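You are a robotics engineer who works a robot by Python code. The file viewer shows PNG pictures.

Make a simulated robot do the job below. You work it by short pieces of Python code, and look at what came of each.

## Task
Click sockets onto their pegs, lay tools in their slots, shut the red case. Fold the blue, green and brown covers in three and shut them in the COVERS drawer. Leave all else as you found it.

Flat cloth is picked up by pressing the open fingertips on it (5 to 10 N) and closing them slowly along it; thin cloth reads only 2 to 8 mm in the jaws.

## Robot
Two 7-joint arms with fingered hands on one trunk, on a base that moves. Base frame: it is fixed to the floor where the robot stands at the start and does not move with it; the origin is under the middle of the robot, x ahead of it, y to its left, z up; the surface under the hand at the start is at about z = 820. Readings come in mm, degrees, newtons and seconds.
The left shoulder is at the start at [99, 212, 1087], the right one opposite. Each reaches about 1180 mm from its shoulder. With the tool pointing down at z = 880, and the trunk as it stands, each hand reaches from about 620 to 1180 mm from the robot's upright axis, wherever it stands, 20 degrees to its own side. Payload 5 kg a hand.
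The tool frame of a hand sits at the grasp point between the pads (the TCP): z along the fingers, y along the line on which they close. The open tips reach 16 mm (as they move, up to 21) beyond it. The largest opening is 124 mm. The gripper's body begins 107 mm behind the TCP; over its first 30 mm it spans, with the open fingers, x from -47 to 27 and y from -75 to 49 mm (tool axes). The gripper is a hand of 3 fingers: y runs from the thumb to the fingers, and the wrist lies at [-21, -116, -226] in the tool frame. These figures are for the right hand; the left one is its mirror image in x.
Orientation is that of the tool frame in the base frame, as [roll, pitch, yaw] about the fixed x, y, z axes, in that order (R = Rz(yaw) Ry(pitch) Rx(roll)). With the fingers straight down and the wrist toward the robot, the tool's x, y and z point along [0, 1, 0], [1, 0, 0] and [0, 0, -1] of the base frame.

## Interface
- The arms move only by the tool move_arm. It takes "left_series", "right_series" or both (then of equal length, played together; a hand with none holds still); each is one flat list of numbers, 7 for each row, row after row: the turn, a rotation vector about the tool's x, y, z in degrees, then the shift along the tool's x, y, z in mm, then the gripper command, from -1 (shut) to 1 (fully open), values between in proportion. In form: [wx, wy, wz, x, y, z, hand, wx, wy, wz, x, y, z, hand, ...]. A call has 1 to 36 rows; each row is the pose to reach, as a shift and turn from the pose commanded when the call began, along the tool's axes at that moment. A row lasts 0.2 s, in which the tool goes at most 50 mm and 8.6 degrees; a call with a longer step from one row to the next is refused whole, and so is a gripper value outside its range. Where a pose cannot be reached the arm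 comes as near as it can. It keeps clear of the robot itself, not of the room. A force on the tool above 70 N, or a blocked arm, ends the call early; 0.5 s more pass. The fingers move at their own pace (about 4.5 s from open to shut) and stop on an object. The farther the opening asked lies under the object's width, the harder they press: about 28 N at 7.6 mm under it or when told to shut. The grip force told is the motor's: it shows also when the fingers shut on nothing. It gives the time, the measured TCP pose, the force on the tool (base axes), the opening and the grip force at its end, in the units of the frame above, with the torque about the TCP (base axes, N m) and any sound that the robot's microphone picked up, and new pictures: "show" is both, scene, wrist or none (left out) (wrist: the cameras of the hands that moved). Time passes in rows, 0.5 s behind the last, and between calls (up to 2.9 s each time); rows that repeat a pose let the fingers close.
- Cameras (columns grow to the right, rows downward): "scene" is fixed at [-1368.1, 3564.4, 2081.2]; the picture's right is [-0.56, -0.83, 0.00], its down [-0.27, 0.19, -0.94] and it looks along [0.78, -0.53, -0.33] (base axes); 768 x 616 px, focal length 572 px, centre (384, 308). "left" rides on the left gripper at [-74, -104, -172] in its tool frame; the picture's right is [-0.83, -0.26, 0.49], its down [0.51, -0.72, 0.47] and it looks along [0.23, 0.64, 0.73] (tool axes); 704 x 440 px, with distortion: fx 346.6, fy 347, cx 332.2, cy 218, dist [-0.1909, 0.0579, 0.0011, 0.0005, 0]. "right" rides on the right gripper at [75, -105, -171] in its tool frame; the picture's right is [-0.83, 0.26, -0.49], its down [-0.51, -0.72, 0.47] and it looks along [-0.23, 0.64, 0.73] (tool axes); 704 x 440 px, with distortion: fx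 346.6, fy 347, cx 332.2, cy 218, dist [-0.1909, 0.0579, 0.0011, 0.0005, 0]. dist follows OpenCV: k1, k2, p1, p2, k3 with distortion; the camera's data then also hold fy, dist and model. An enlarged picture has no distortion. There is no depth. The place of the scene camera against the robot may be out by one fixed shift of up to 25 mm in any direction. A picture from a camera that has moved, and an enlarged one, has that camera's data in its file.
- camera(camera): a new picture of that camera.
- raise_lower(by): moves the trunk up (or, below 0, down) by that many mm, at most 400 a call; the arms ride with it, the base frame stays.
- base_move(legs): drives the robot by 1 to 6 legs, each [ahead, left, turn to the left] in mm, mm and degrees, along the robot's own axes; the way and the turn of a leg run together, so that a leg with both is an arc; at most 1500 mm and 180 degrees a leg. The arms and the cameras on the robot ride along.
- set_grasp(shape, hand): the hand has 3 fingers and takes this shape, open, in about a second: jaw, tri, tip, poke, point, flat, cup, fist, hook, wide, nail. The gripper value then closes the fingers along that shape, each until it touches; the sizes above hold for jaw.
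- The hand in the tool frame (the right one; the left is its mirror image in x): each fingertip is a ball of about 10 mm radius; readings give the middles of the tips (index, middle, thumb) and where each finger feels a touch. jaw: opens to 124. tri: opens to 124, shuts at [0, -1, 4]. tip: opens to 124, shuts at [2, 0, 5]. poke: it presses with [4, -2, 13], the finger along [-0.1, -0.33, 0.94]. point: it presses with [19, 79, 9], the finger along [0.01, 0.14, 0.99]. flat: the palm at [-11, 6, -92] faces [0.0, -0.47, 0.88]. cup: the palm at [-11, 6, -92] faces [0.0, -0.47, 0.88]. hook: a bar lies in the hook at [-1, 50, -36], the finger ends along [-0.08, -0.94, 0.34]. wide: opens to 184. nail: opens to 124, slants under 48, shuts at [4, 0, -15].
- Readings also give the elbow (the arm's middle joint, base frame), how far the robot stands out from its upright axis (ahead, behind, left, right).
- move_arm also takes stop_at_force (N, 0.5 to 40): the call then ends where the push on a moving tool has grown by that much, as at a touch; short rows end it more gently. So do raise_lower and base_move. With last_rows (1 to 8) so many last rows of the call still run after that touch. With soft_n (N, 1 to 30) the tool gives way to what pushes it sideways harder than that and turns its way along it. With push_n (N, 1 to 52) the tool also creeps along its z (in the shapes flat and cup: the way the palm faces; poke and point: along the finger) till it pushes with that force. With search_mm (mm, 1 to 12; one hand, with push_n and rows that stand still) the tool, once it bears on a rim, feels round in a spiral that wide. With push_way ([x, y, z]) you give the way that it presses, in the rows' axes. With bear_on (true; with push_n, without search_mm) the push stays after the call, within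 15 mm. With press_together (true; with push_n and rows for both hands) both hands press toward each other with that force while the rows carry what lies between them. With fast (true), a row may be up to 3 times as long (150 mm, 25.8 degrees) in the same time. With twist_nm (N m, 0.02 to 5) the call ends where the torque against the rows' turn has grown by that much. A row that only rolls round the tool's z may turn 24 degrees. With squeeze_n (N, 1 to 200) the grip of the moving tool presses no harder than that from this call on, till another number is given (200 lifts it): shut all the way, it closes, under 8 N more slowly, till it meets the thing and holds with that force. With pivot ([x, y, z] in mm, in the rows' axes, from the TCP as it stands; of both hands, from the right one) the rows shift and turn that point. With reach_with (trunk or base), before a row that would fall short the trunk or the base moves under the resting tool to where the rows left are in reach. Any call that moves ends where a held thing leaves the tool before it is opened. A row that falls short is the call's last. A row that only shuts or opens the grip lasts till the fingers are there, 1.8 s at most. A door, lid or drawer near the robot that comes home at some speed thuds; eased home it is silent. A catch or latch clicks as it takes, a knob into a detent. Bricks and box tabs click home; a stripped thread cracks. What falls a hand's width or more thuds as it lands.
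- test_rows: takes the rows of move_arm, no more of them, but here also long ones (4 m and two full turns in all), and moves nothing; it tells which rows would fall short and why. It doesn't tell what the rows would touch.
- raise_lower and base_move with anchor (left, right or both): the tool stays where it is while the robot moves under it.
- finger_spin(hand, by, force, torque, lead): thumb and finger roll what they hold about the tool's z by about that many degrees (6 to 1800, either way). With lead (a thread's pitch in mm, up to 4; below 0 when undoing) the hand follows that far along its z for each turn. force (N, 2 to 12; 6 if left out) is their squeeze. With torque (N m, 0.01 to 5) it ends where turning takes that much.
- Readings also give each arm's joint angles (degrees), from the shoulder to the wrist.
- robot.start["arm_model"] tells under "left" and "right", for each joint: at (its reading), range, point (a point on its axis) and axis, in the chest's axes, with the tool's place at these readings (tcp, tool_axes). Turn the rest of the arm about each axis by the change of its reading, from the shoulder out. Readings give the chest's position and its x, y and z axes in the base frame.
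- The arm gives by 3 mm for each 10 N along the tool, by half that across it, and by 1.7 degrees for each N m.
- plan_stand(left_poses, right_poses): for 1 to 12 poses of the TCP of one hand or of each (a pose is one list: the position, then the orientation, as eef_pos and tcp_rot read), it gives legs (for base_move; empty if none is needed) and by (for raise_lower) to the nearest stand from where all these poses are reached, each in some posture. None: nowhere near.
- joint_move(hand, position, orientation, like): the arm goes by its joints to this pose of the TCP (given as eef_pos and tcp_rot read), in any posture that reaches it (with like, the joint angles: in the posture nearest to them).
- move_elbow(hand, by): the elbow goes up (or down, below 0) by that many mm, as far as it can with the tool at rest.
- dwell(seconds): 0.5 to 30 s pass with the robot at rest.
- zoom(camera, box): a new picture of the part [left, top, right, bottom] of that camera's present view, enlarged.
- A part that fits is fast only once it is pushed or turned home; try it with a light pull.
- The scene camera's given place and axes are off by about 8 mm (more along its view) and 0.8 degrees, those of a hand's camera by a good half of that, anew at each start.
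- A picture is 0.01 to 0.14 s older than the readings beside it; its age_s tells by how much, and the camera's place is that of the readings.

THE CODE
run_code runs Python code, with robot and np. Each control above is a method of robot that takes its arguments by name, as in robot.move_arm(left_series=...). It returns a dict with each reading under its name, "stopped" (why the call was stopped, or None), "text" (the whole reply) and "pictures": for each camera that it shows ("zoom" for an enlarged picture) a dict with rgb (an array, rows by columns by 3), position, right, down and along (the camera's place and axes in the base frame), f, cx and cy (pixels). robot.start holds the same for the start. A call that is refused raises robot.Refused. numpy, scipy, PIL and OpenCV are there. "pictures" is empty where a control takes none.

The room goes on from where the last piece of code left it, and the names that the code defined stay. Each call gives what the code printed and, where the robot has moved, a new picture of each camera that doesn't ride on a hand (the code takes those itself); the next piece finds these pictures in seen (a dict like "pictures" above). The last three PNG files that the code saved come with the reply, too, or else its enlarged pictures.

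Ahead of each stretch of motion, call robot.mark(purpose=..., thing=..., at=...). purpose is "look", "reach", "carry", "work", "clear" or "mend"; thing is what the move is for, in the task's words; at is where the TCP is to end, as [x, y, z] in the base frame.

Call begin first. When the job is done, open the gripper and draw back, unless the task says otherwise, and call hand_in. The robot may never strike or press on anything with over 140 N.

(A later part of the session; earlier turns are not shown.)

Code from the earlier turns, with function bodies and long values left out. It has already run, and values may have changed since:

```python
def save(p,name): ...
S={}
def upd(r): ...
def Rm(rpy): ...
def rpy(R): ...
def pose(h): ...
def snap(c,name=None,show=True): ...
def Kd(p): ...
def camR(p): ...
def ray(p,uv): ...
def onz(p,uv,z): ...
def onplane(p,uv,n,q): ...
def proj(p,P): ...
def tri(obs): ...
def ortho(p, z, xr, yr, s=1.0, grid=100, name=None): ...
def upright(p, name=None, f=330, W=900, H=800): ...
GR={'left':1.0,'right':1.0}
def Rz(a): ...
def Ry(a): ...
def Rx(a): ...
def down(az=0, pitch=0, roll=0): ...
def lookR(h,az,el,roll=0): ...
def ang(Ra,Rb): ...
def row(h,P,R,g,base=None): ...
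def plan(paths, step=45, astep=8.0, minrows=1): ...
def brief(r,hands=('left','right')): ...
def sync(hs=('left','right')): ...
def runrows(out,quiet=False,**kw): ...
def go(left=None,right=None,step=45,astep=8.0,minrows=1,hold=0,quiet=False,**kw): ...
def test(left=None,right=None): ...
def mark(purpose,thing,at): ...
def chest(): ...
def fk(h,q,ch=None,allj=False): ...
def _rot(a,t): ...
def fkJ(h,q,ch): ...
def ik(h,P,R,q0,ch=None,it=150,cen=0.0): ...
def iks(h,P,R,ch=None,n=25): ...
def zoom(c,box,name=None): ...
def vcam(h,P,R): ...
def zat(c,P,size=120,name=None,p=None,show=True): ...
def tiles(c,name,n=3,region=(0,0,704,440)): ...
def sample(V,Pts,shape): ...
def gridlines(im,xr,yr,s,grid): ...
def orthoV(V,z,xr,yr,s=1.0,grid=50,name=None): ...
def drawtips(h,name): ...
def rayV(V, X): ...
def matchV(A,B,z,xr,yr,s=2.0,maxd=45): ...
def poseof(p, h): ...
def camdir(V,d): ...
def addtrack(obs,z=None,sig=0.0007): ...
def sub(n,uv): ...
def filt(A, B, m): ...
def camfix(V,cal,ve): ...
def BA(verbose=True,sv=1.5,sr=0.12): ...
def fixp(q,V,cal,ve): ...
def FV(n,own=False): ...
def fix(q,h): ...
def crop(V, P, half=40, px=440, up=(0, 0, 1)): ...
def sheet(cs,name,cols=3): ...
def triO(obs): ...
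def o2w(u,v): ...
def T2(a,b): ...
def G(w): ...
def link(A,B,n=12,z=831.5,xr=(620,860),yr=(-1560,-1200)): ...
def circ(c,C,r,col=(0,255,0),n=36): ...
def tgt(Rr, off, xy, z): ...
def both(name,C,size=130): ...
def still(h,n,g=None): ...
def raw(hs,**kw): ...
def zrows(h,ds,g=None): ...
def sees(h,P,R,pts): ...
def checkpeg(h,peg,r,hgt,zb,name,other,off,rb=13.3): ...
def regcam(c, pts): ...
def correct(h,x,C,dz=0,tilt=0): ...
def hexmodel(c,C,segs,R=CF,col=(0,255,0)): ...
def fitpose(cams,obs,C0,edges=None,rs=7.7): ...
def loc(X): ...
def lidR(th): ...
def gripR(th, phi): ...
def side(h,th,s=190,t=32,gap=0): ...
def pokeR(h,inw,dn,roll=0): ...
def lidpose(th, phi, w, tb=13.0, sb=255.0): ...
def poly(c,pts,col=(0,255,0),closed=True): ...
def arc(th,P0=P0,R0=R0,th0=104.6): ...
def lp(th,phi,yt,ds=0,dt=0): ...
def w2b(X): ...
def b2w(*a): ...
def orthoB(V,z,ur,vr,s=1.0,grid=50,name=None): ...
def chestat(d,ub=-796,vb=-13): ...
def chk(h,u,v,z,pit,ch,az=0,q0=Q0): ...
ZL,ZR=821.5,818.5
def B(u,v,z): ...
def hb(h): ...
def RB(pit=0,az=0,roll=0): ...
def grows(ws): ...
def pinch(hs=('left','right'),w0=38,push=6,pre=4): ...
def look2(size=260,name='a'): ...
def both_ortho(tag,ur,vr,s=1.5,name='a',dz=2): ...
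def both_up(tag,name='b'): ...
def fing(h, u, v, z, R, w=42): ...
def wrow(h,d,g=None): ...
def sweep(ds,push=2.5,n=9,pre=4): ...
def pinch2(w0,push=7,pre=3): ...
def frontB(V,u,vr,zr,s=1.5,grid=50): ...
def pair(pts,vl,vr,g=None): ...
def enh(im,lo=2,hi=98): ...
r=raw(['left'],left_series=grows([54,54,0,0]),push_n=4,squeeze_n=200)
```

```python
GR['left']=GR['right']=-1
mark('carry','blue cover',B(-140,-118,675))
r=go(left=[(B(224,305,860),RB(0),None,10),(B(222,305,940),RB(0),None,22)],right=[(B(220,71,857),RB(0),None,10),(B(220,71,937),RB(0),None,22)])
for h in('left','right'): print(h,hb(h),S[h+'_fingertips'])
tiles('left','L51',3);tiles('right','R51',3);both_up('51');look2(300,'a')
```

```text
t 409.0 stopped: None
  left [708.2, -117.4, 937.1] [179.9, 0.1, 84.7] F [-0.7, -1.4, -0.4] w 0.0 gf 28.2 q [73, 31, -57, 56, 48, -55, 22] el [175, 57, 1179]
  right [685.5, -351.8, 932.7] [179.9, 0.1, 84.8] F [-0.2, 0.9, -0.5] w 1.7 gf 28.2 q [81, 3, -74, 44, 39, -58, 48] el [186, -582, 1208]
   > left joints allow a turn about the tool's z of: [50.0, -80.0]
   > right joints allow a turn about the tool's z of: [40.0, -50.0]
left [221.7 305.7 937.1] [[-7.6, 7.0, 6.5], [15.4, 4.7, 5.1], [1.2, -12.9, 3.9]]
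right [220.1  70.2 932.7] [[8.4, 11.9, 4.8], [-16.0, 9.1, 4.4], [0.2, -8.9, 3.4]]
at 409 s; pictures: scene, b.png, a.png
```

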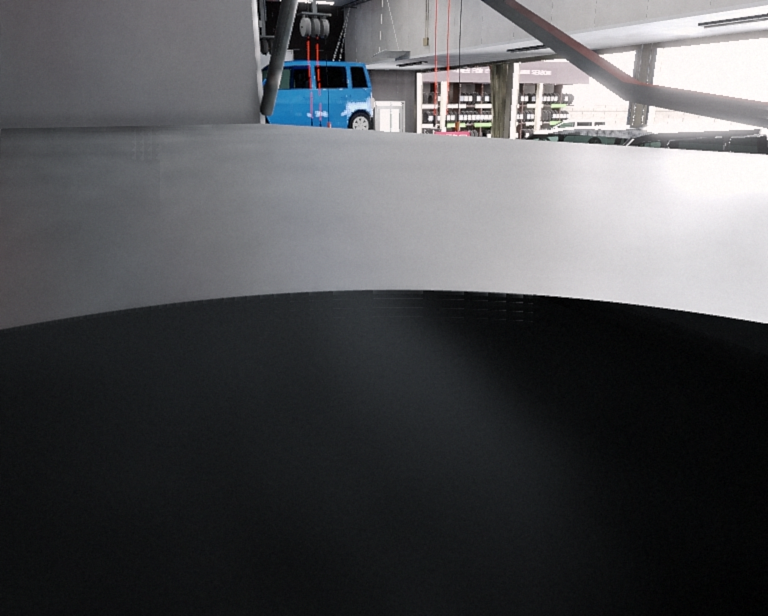

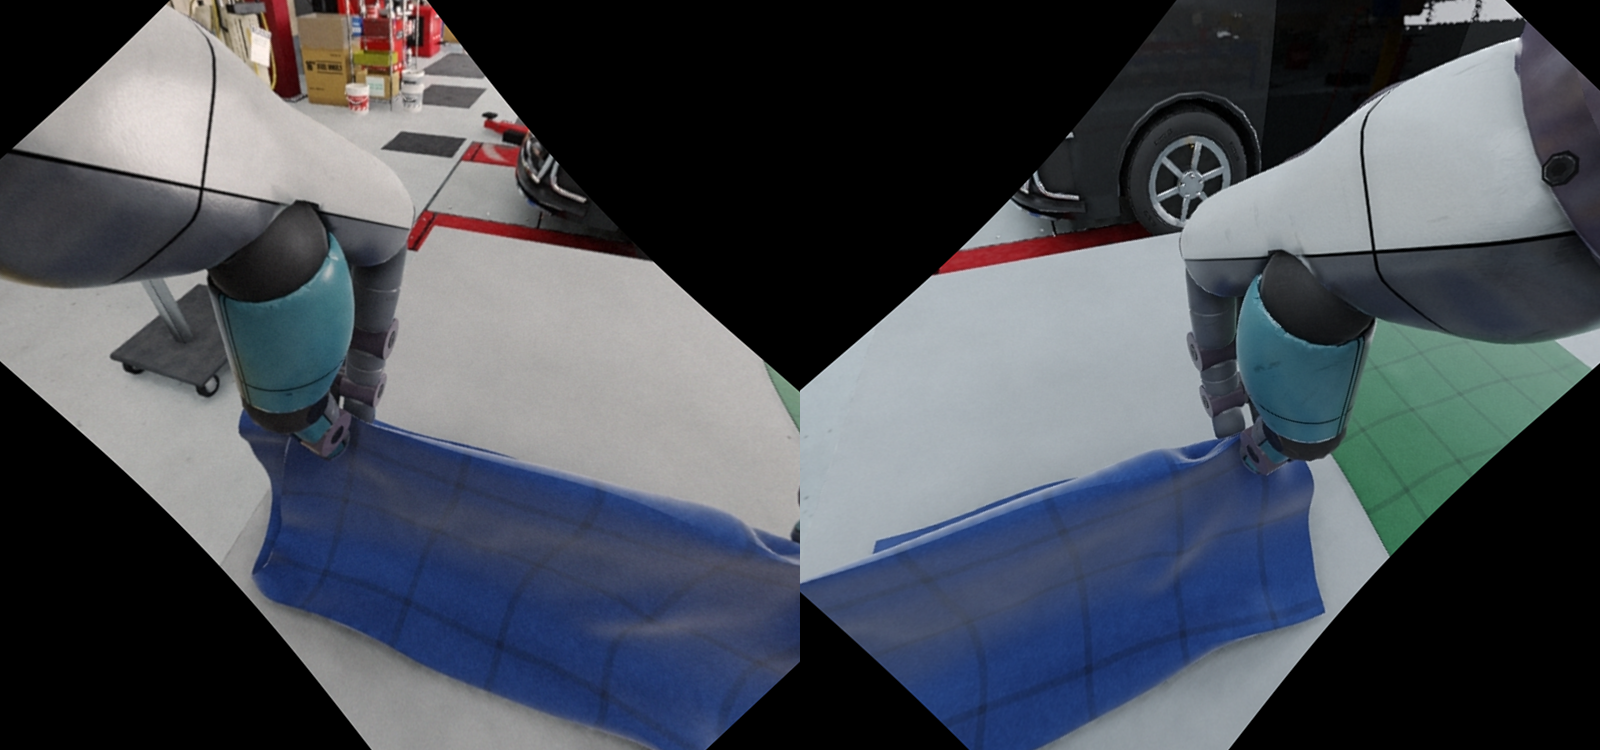

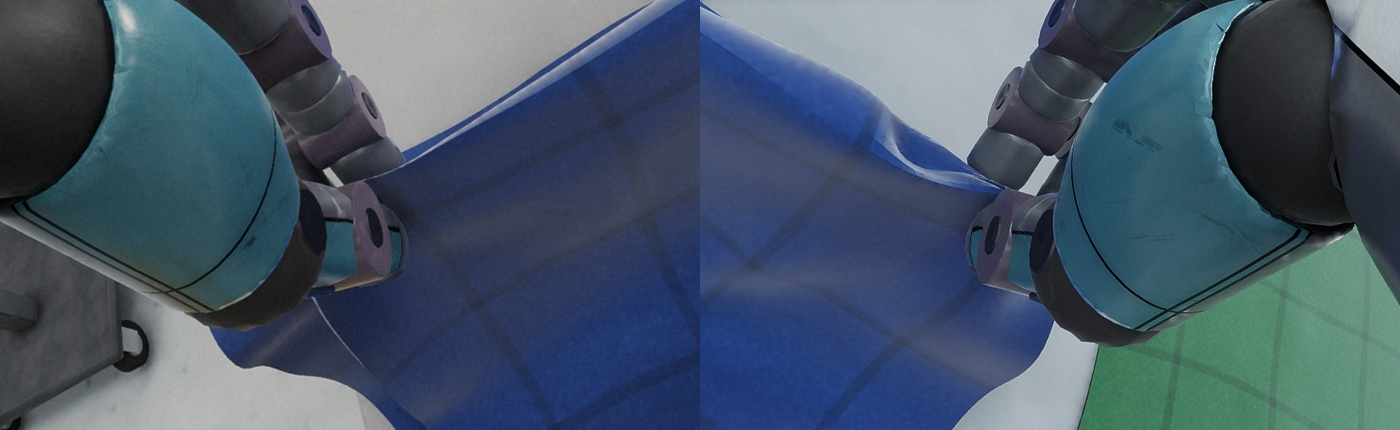

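```python
r=go(left=[(B(215,305,1010),RB(0),None,25),(B(170,285,1045),RB(0),None,25),(B(90,245,1045),RB(0),None,30)],right=[(B(213,70,1007),RB(0),None,25),(B(170,50,1042),RB(0),None,25),(B(90,10,1042),RB(0),None,30)])
for h in('left','right'): print(h,hb(h),S[h+'_fingertips'])
tiles('left','L52',3);tiles('right','R52',3);both_up('52')
sheet([frontB('L52',85,(-80,330),(820,1080),2),frontB('R52',85,(-80,330),(820,1080),2)],'a',2)
```

```text
t 411.6 stopped: None
  left [570.1, -165.4, 1041.4] [179.6, 0.1, 84.7] F [-1.0, -2.4, -0.8] w 0.0 gf 27.7 q [70, 44, -57, 92, 45, -72, 41] el [123, 151, 1195]
  right [549.6, -400.8, 1037.4] [179.7, -0.1, 84.8] F [-0.2, 1.9, -0.4] w 1.7 gf 27.5 q [80, 23, -72, 87, 38, -78, 60] el [145, -746, 1214]
   > left joints allow a turn about the tool's z of: [150.0, -150.0]
   > right joints allow a turn about the tool's z of: [130.0, -140.0]
left [  88.4  245.5 1041.4] [[-7.6, 7.0, 6.5], [15.4, 4.7, 5.1], [1.2, -12.9, 3.9]]
right [  89.1    9.2 1037.4] [[8.4, 11.9, 4.8], [-14.7, 8.9, 3.1], [0.2, -8.9, 3.4]]
at 425 s; pictures: scene, b.png, a.png
```

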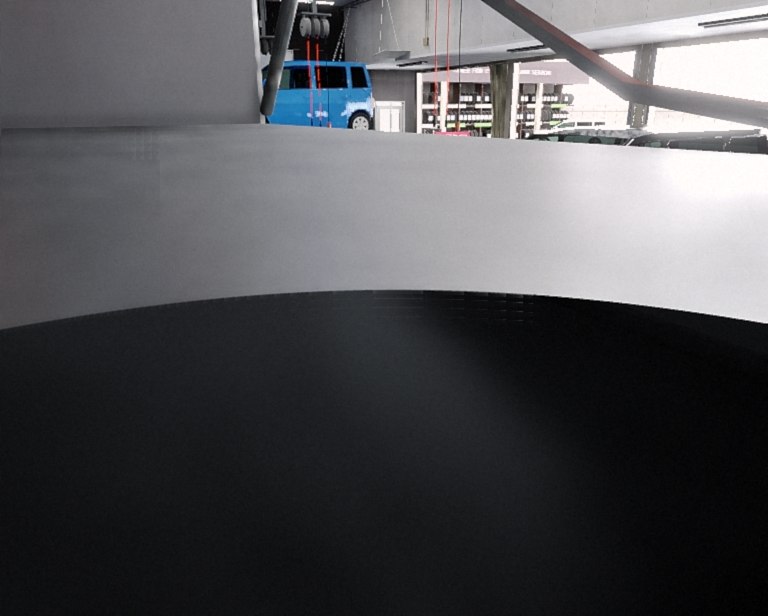

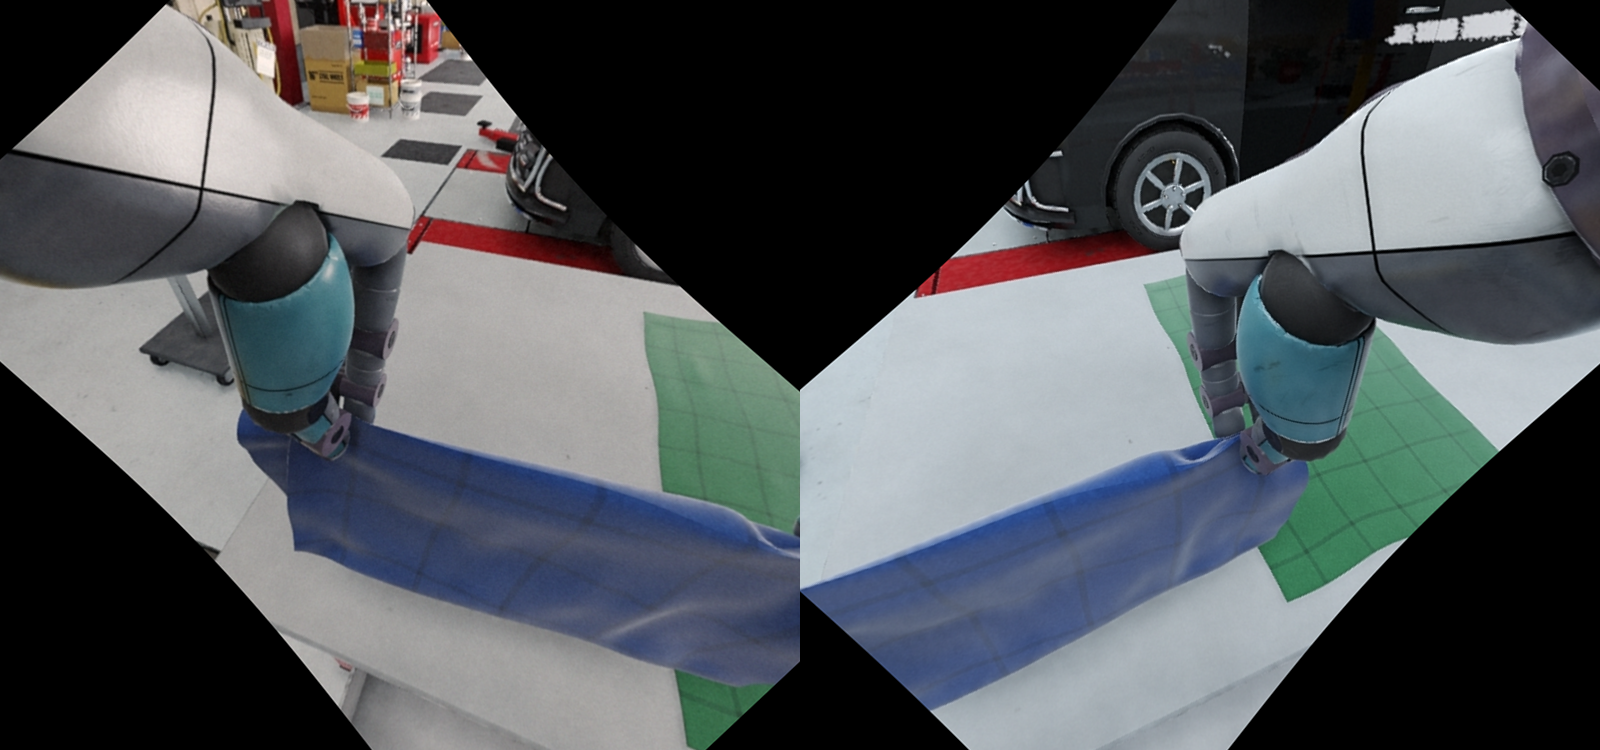

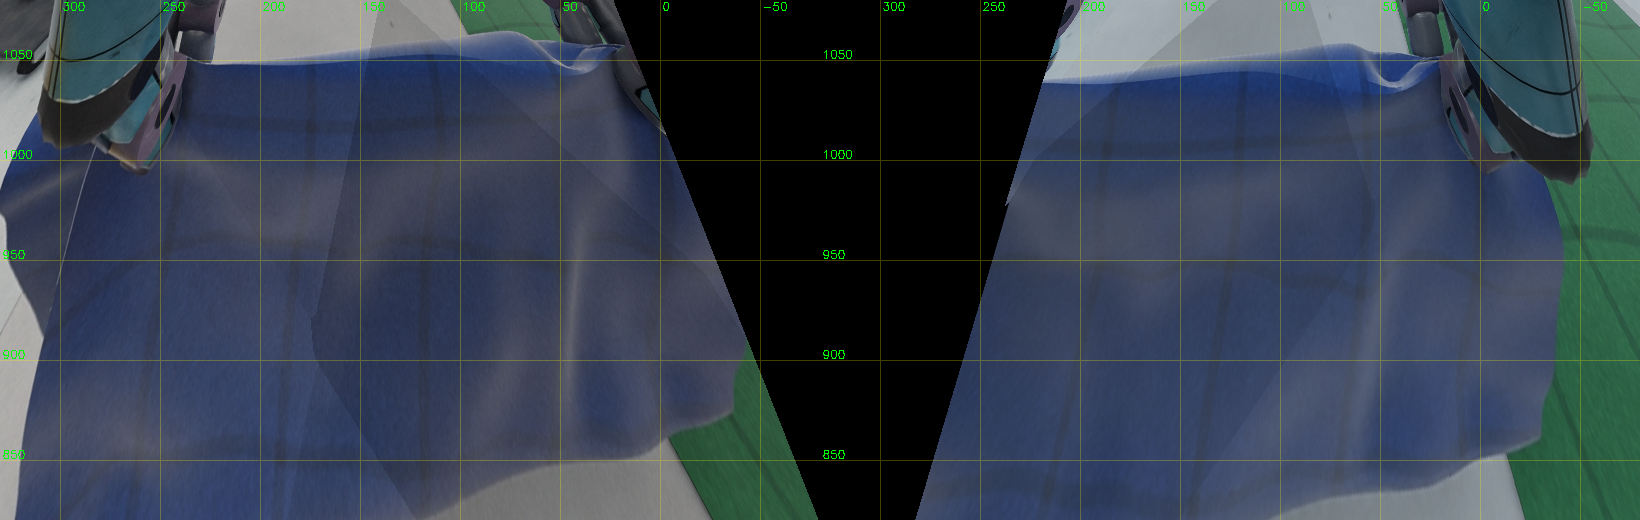

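```python
VL,VR=113,-122
r=go(left=[(B(-30,170,1035),RB(0),None,32),(B(-130,122,985),RB(0),None,32),(B(-230,VL,915),RB(0),None,28),(B(-305,VL,850),RB(0),None,20)],
     right=[(B(-30,-65,1032),RB(0),None,32),(B(-130,-113,982),RB(0),None,32),(B(-230,VR,912),RB(0),None,28),(B(-305,VR,847),RB(0),None,20)])
for h in('left','right'): print(h,hb(h),S[h+'_fingertips'])
tiles('left','L53',3);tiles('right','R53',3);both_up('53')
sheet([orthoB(FV('L53',True),645,(-400,150),(-280,280),1.4),orthoB(FV('R53',True),643,(-400,150),(-280,280),1.4)],'a',2)
```

```text
t 433.1 stopped: None
  left [165.0, -260.8, 845.3] [179.8, 0.0, 84.7] F [-0.7, -3.3, -0.6] w 0.0 gf 28.4 q [40, 52, -74, 135, 5, -84, 79] el [-27, 207, 1086]
  right [143.4, -496.7, 843.1] [-179.9, -0.2, 84.8] F [-0.5, 2.8, -0.5] w 1.7 gf 28.2 q [51, 53, -85, 135, 7, -82, 86] el [-97, -930, 1125]
   > left joints allow a turn about the tool's z of: [290.0, -40.0]
   > right joints allow a turn about the tool's z of: [40.0, -290.0]
left [-306.5  114.1  845.3] [[-7.6, 7.0, 6.5], [15.4, 4.7, 5.1], [1.2, -12.9, 3.9]]
right [-306.8 -122.7  843.1] [[8.4, 11.9, 4.8], [-14.7, 8.9, 3.1], [0.2, -8.9, 3.4]]
at 447 s; pictures: scene, b.png, a.png
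```

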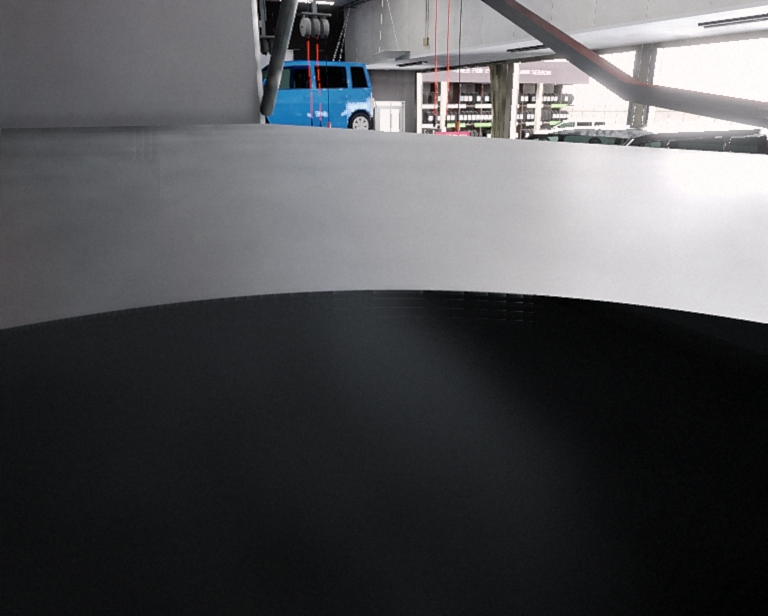

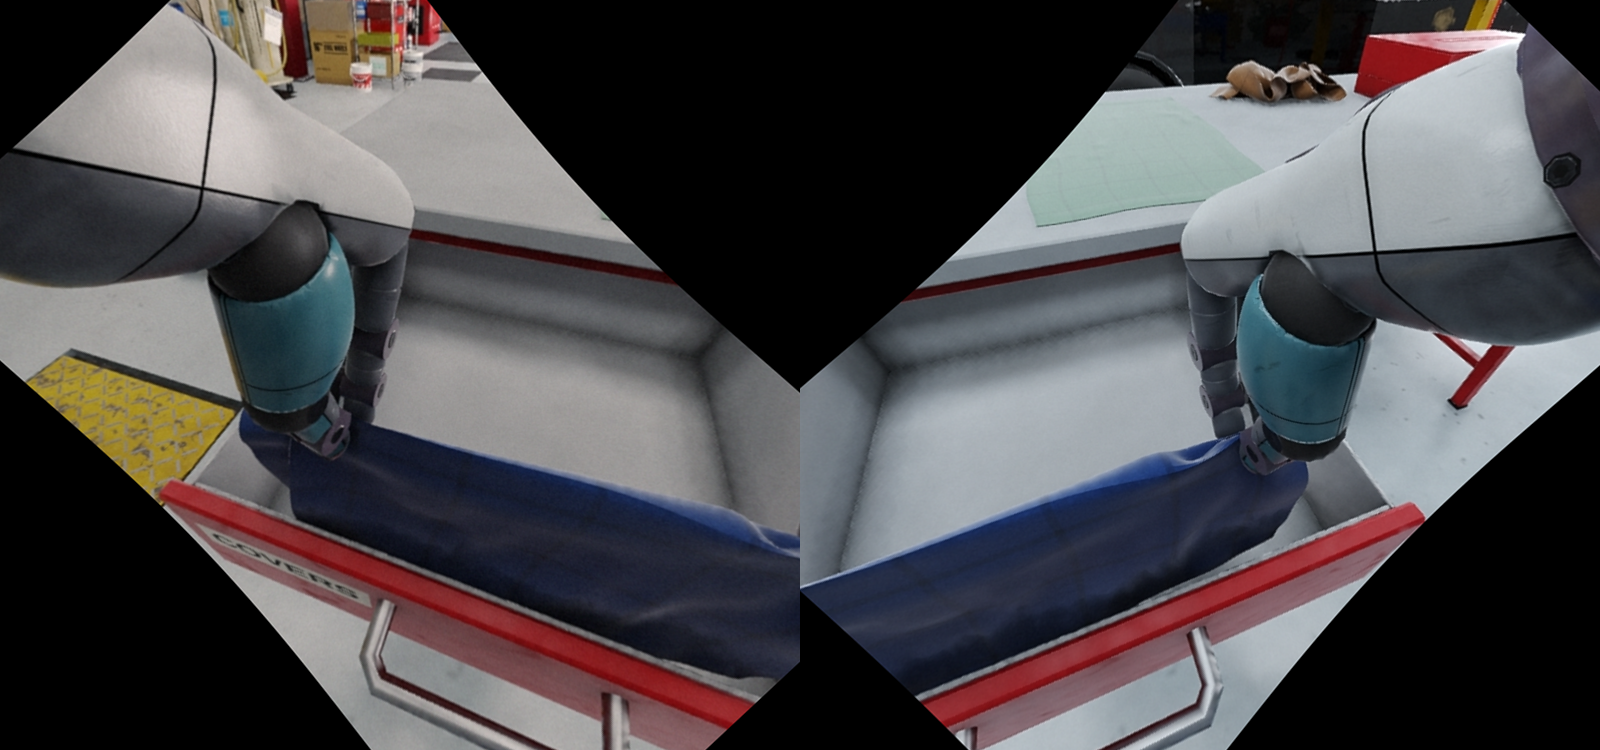

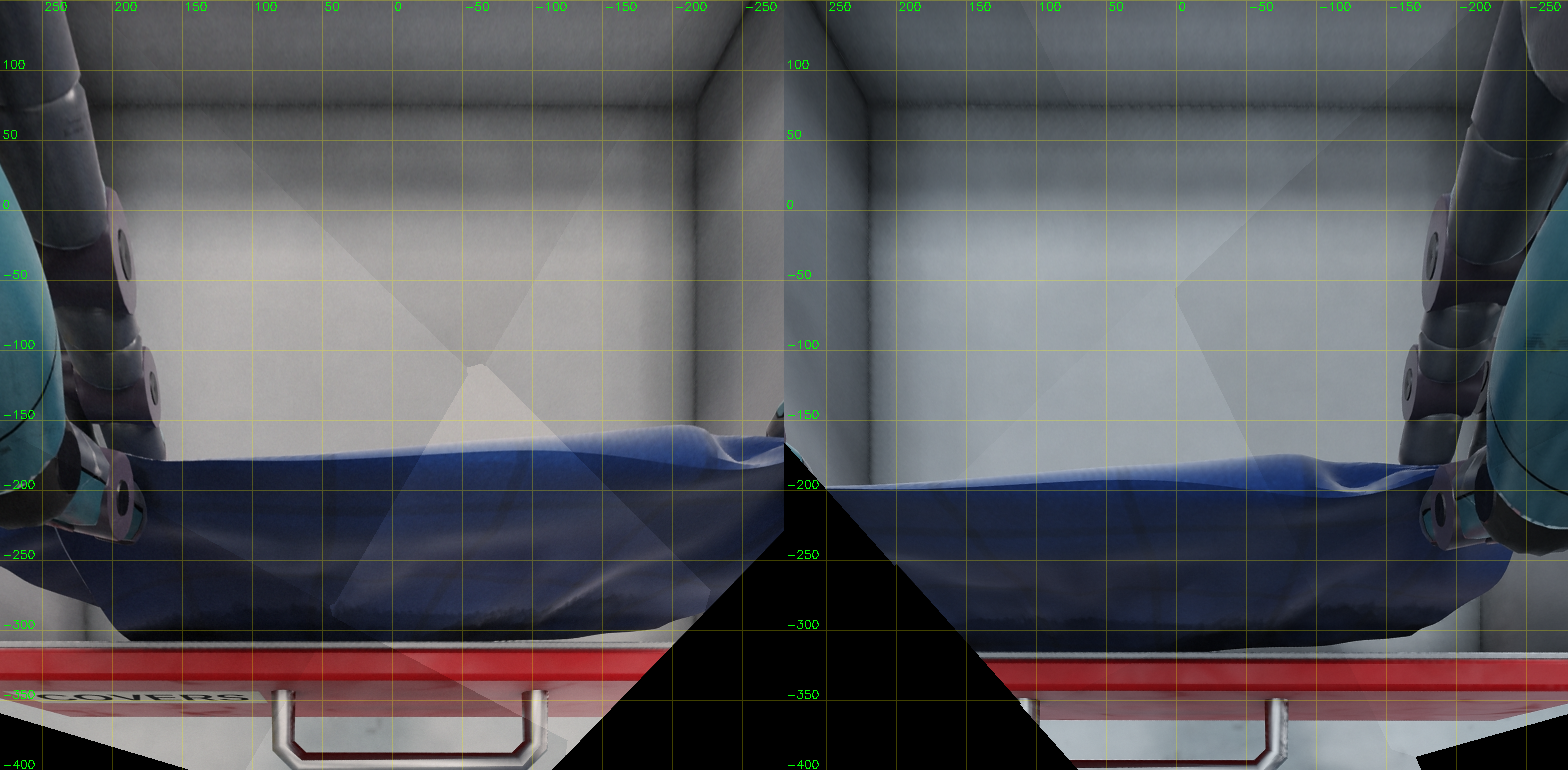

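```python
ZF=644
r=go(**pair([(-304,ZF+176,0,15),(-280,ZF+153,-3,15),(-220,ZF+97,-13,16),(-175,ZF+52,-22,16),(-148,ZF+31,-26,12)],VL,VR))
for h in('left','right'): print(h,hb(h),S[h+'_fingertips'])
tiles('left','L54',3);tiles('right','R54',3);both_up('54')
sheet([orthoB(FV('L54',True),652,(-400,50),(-280,280),1.4),orthoB(FV('R54',True),650,(-400,50),(-280,280),1.4)],'a',2)
```

```text
t 450.7 stopped: None
  left [322.4, -274.9, 671.6] [-154.0, -0.1, 84.9] F [0.5, -3.2, -1.3] w 0.0 gf 27.7 q [51, 34, -72, 88, 41, -70, 55] el [68, 88, 1053]
  right [299.9, -511.0, 670.0] [-153.6, 0.2, 85.0] F [-0.5, 2.5, -0.3] w 1.3 gf 28.2 q [59, 36, -84, 88, 46, -64, 60] el [14, -830, 1093]
   > left joints allow a turn about the tool's z of: [140.0, -140.0]
   > right joints allow a turn about the tool's z of: [140.0, -140.0]
left [-148.5  114.2  671.6] [[-7.6, 7.0, 6.5], [15.4, 4.7, 5.1], [1.2, -12.9, 3.9]]
right [-149.7 -122.9  670. ] [[8.7, 11.0, 5.5], [-14.7, 8.9, 3.1], [0.2, -8.9, 3.4]]
at 458 s; pictures: scene, b.png, a.png
```

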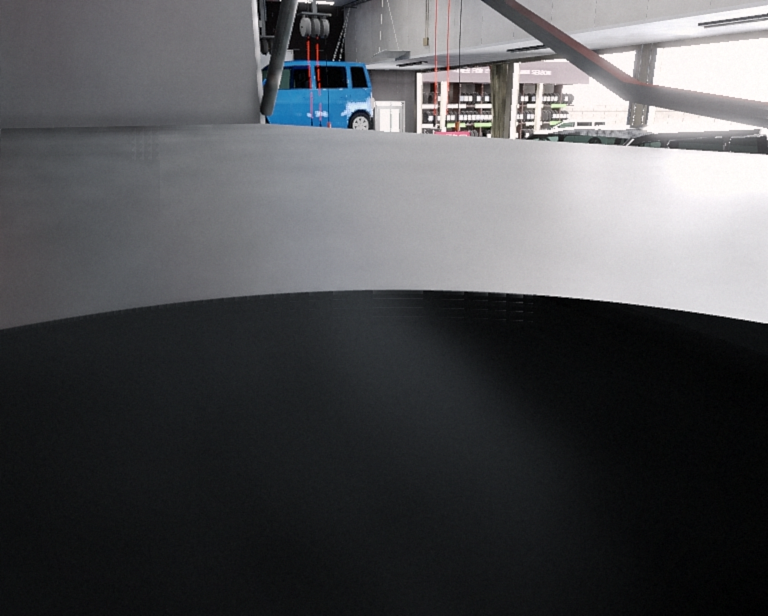

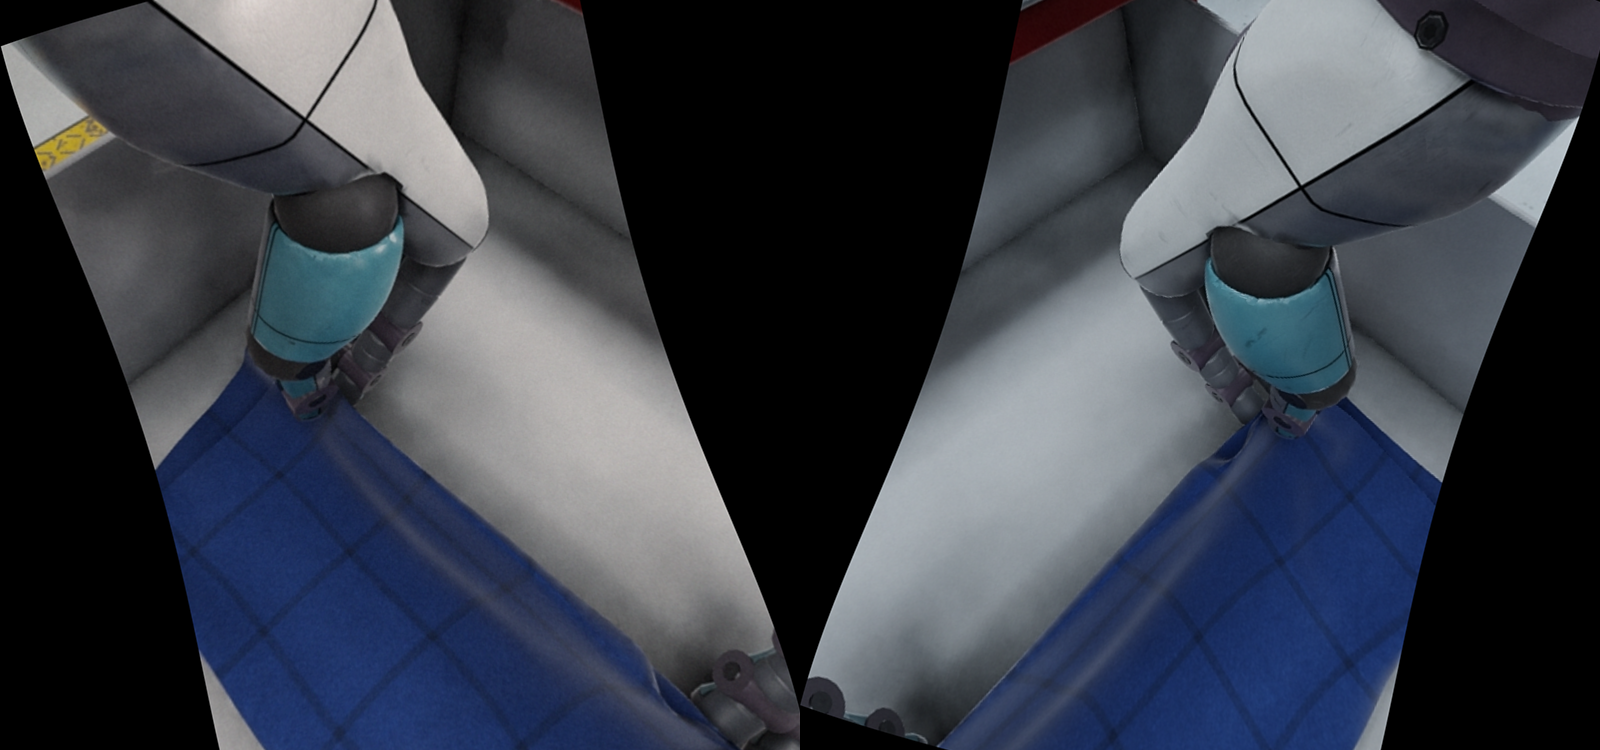

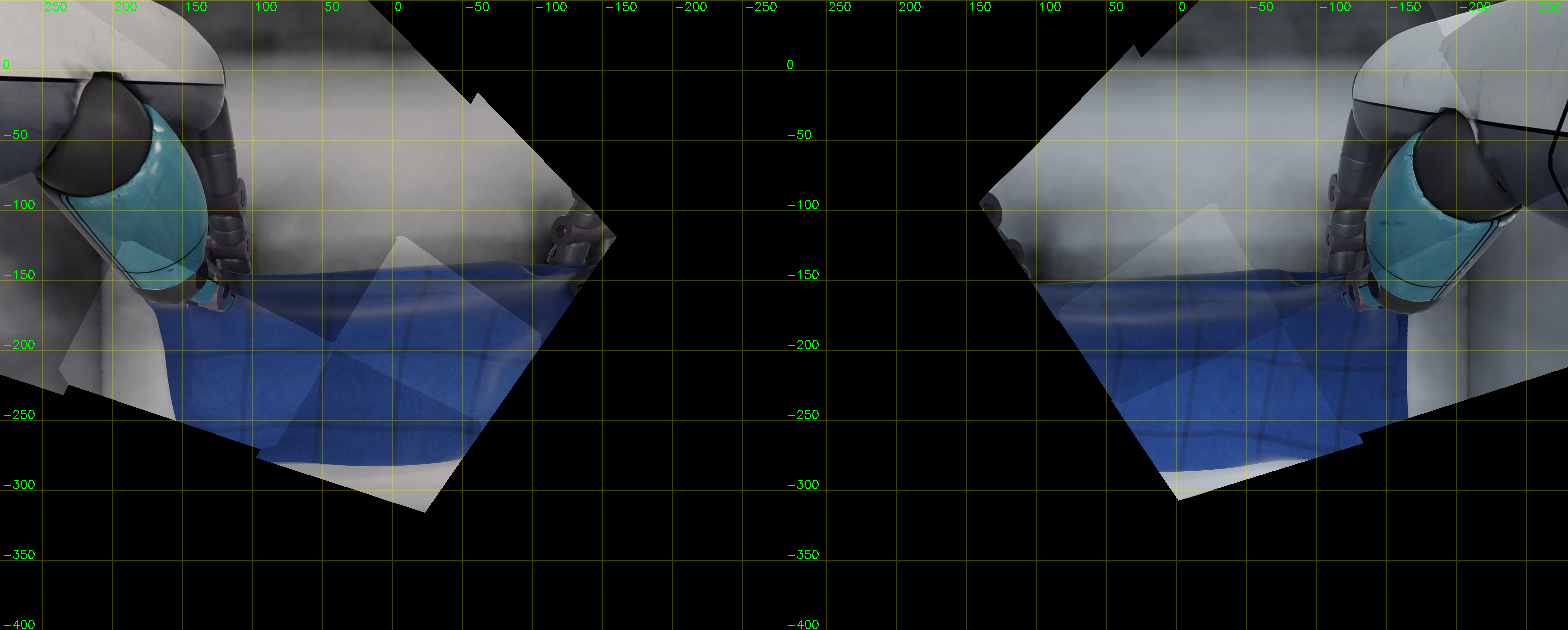

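```python
def pairg(pts,vl,vr): return dict(left=[(B(u,vl,z+1.5),RB(p),G(w),st) for u,z,p,w,st in pts],right=[(B(u,vr,z-1.5),RB(p),G(w),st) for u,z,p,w,st in pts])
mark('clear','blue cover',B(-110,VR,900))
r=go(**pairg([(-146,ZF+32,-26,14,1.2),(-140,ZF+35,-24,28,2.5),(-115,ZF+36,-16,34,9),(-92,ZF+44,-8,36,10),(-95,ZF+110,-4,40,25),(-110,900,0,48,35)],VL,VR))
for h in('left','right'): print(h,hb(h),S[h+'_fingertips'])
tiles('left','L55',3);tiles('right','R55',3);both_up('55')
sheet([orthoB(FV('L55',True),652,(-350,50),(-250,250),1.6),orthoB(FV('R55',True),650,(-350,50),(-250,250),1.6)],'a',2)
```

```text
t 462.9 stopped: None
  left [360.2, -277.7, 896.4] [179.9, -0.3, 84.9] F [-0.5, -0.7, -1.0] w 46.9 gf 0.1 q [56, 44, -67, 117, 23, -78, 67] el [66, 157, 1114]
  right [339.0, -515.0, 894.4] [-179.6, 0.0, 84.7] F [-0.6, 0.4, -0.5] w 45.8 gf 0.0 q [65, 47, -79, 116, 27, -74, 74] el [-8, -901, 1163]
   > left joints allow a turn about the tool's z of: [230.0, -50.0]
   > right joints allow a turn about the tool's z of: [100.0, -230.0]
left [-110.6  114.8  896.4] [[-8.2, 34.1, 4.8], [15.9, 34.1, 4.8], [0.5, -34.3, 3.5]]
right [-110.4 -123.4  894.4] [[8.5, 33.6, 5.4], [-15.6, 33.4, 5.2], [-0.6, -35.4, 4.2]]
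at 463 s; pictures: scene, b.png, a.png
```

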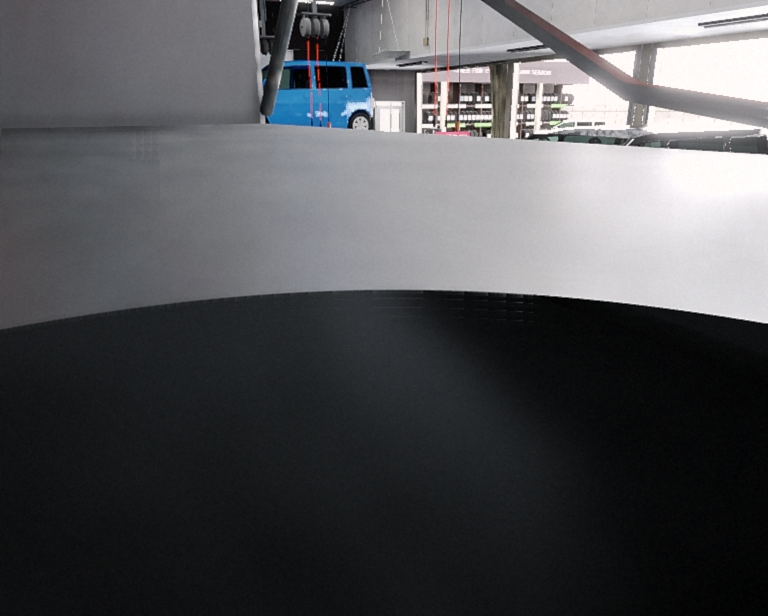

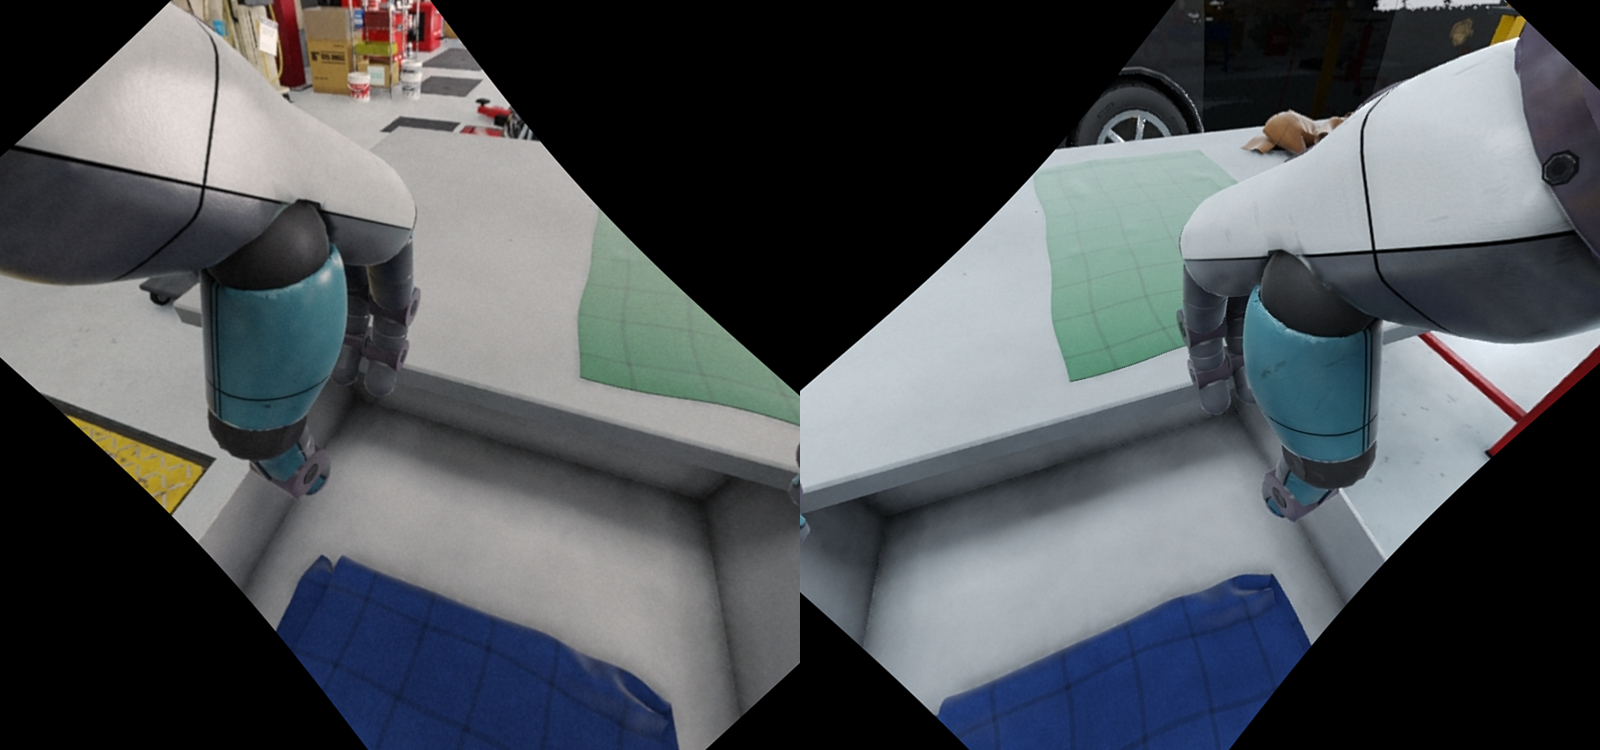

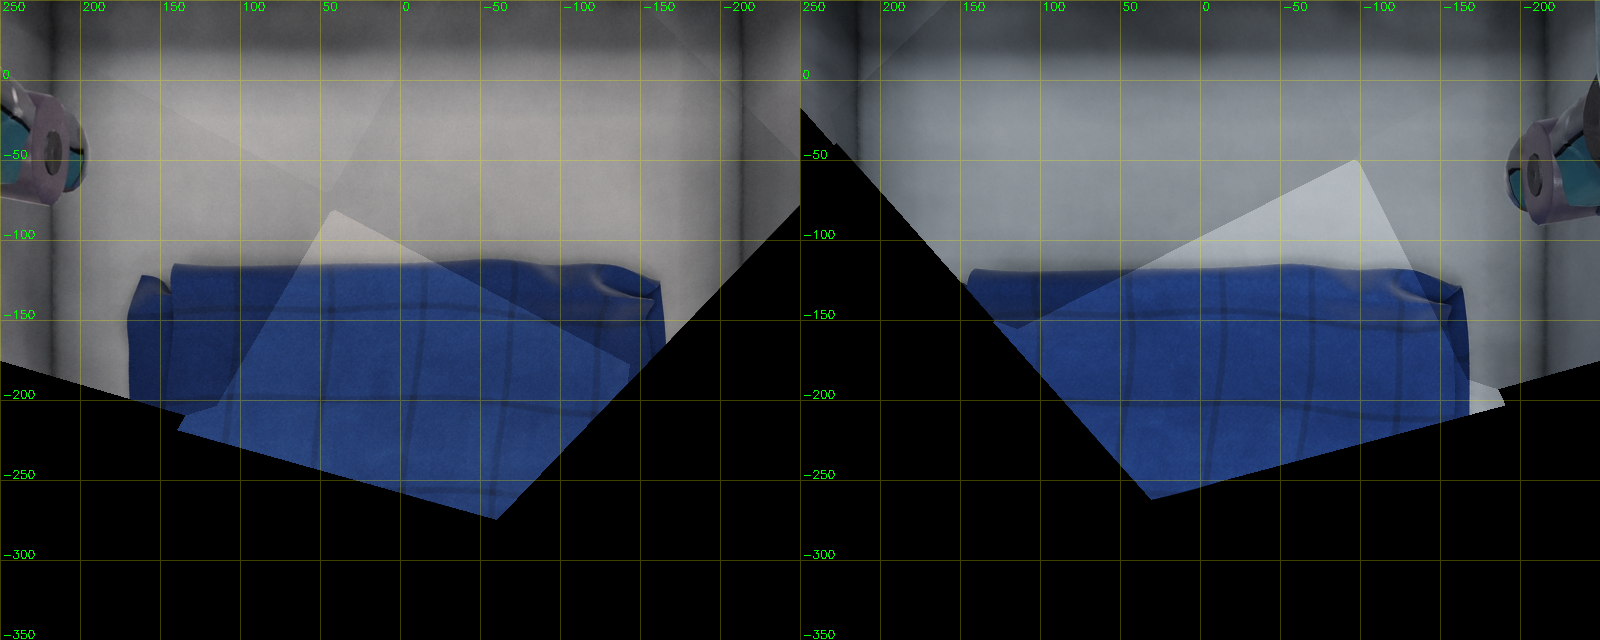

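```python
sheet([orthoB(FV('R55',True),ZR+2,(0,620),(-400,30),1.3),orthoB(FV('R53',True),ZR+2,(0,620),(-400,30),1.3),orthoB(FV('L52',True),ZL+2,(0,620),(-400,30),1.3)],'a',3)
t=test(left=[(B(222,-60,ZL+24),RB(0)),(B(222,-60,ZL+12),RB(0)),(B(260,-60,1036),RB(0)),(B(66,-60,850),RB(36))],right=[(B(222,-320,ZR+24),RB(0)),(B(222,-320,ZR+12),RB(0)),(B(260,-320,1036),RB(0)),(B(66,-320,850),RB(36))])
ch=chest()
print([chk('left',u,-60,z,p,ch) for u,z,p in((222,834,0),(260,1036,0),(66,850,36))],[chk('right',u,-320,z,p,ch) for u,z,p in((222,834,0),(260,1036,0),(66,850,36))])
```

```text
every row is in reach
left fingertips at the last pose, as now bent (base frame): [[549.0, -478.0, 862.0], [552.0, -453.0, 862.0], [495.0, -463.0, 824.0]]
right fingertips at the last pose, as now bent (base frame): [[527.0, -722.0, 862.0], [525.0, -746.0, 862.0], [471.0, -726.0, 823.0]]
[(21, 1164), (24, 1263), (39, 986)] [(42, 1152), (46, 1243), (52, 1052)]
at 463 s; pictures: scene, a.png
```

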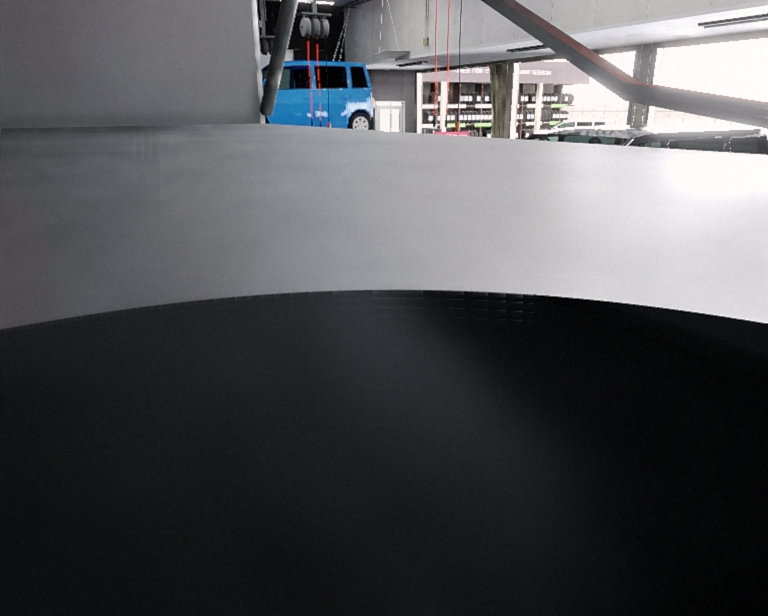

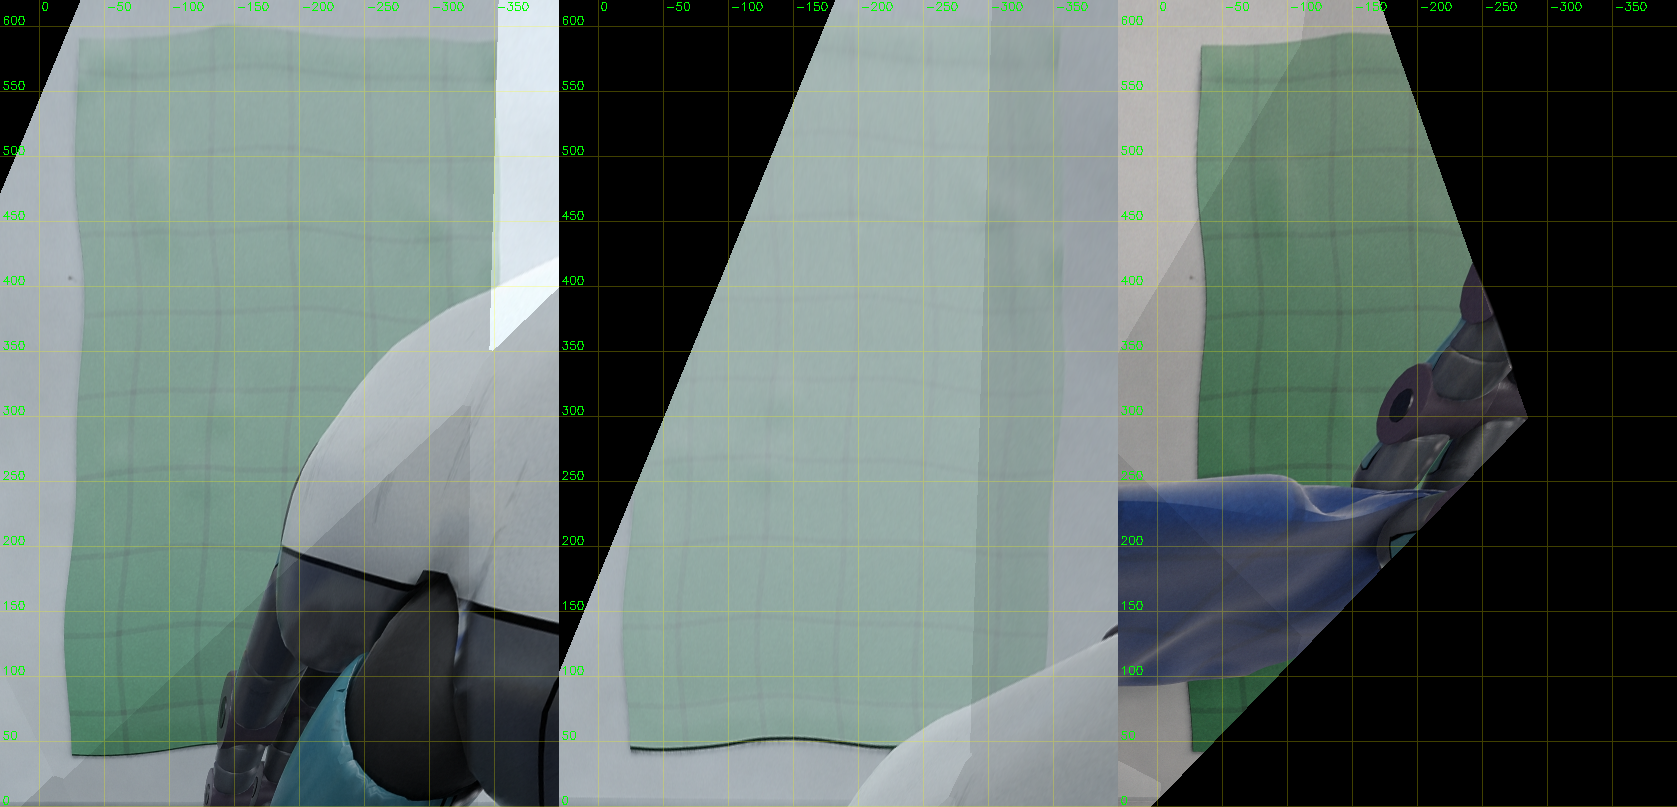

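```python
mark('reach','green cover',B(224,-319,ZR+14))
r=go(left=[(B(60,20,915),RB(0),G(52),45),(B(226,-56,875),RB(0),G(52),40)],right=[(B(60,-230,912),RB(0),G(52),45),(B(224,-319,872),RB(0),G(52),40)])
print(hb('left'),hb('right'))
both_ortho('56',(20,450),(-400,30),1.9,'a',dz=2)
```

```text
t 466.2 stopped: None
  left [680.9, -477.9, 870.3] [179.8, 0.0, 84.8] F [-0.7, -0.4, -0.9] w 51.9 gf 0.1 q [76, 0, -67, 37, 32, -53, 43] el [207, -199, 1172]
  right [654.7, -741.4, 867.0] [-179.8, 0.1, 84.9] F [-0.6, 0.0, -0.1] w 50.4 gf 0.0 q [77, 30, -75, 47, 59, -43, 23] el [110, -797, 1196]
   > left joints allow a turn about the tool's z of: [40.0, -30.0]
   > right joints allow a turn about the tool's z of: [70.0, -30.0]
[226.8 -55.8 870.3] [ 224.4 -320.6  867. ]
at 466 s; pictures: scene, a.png
```

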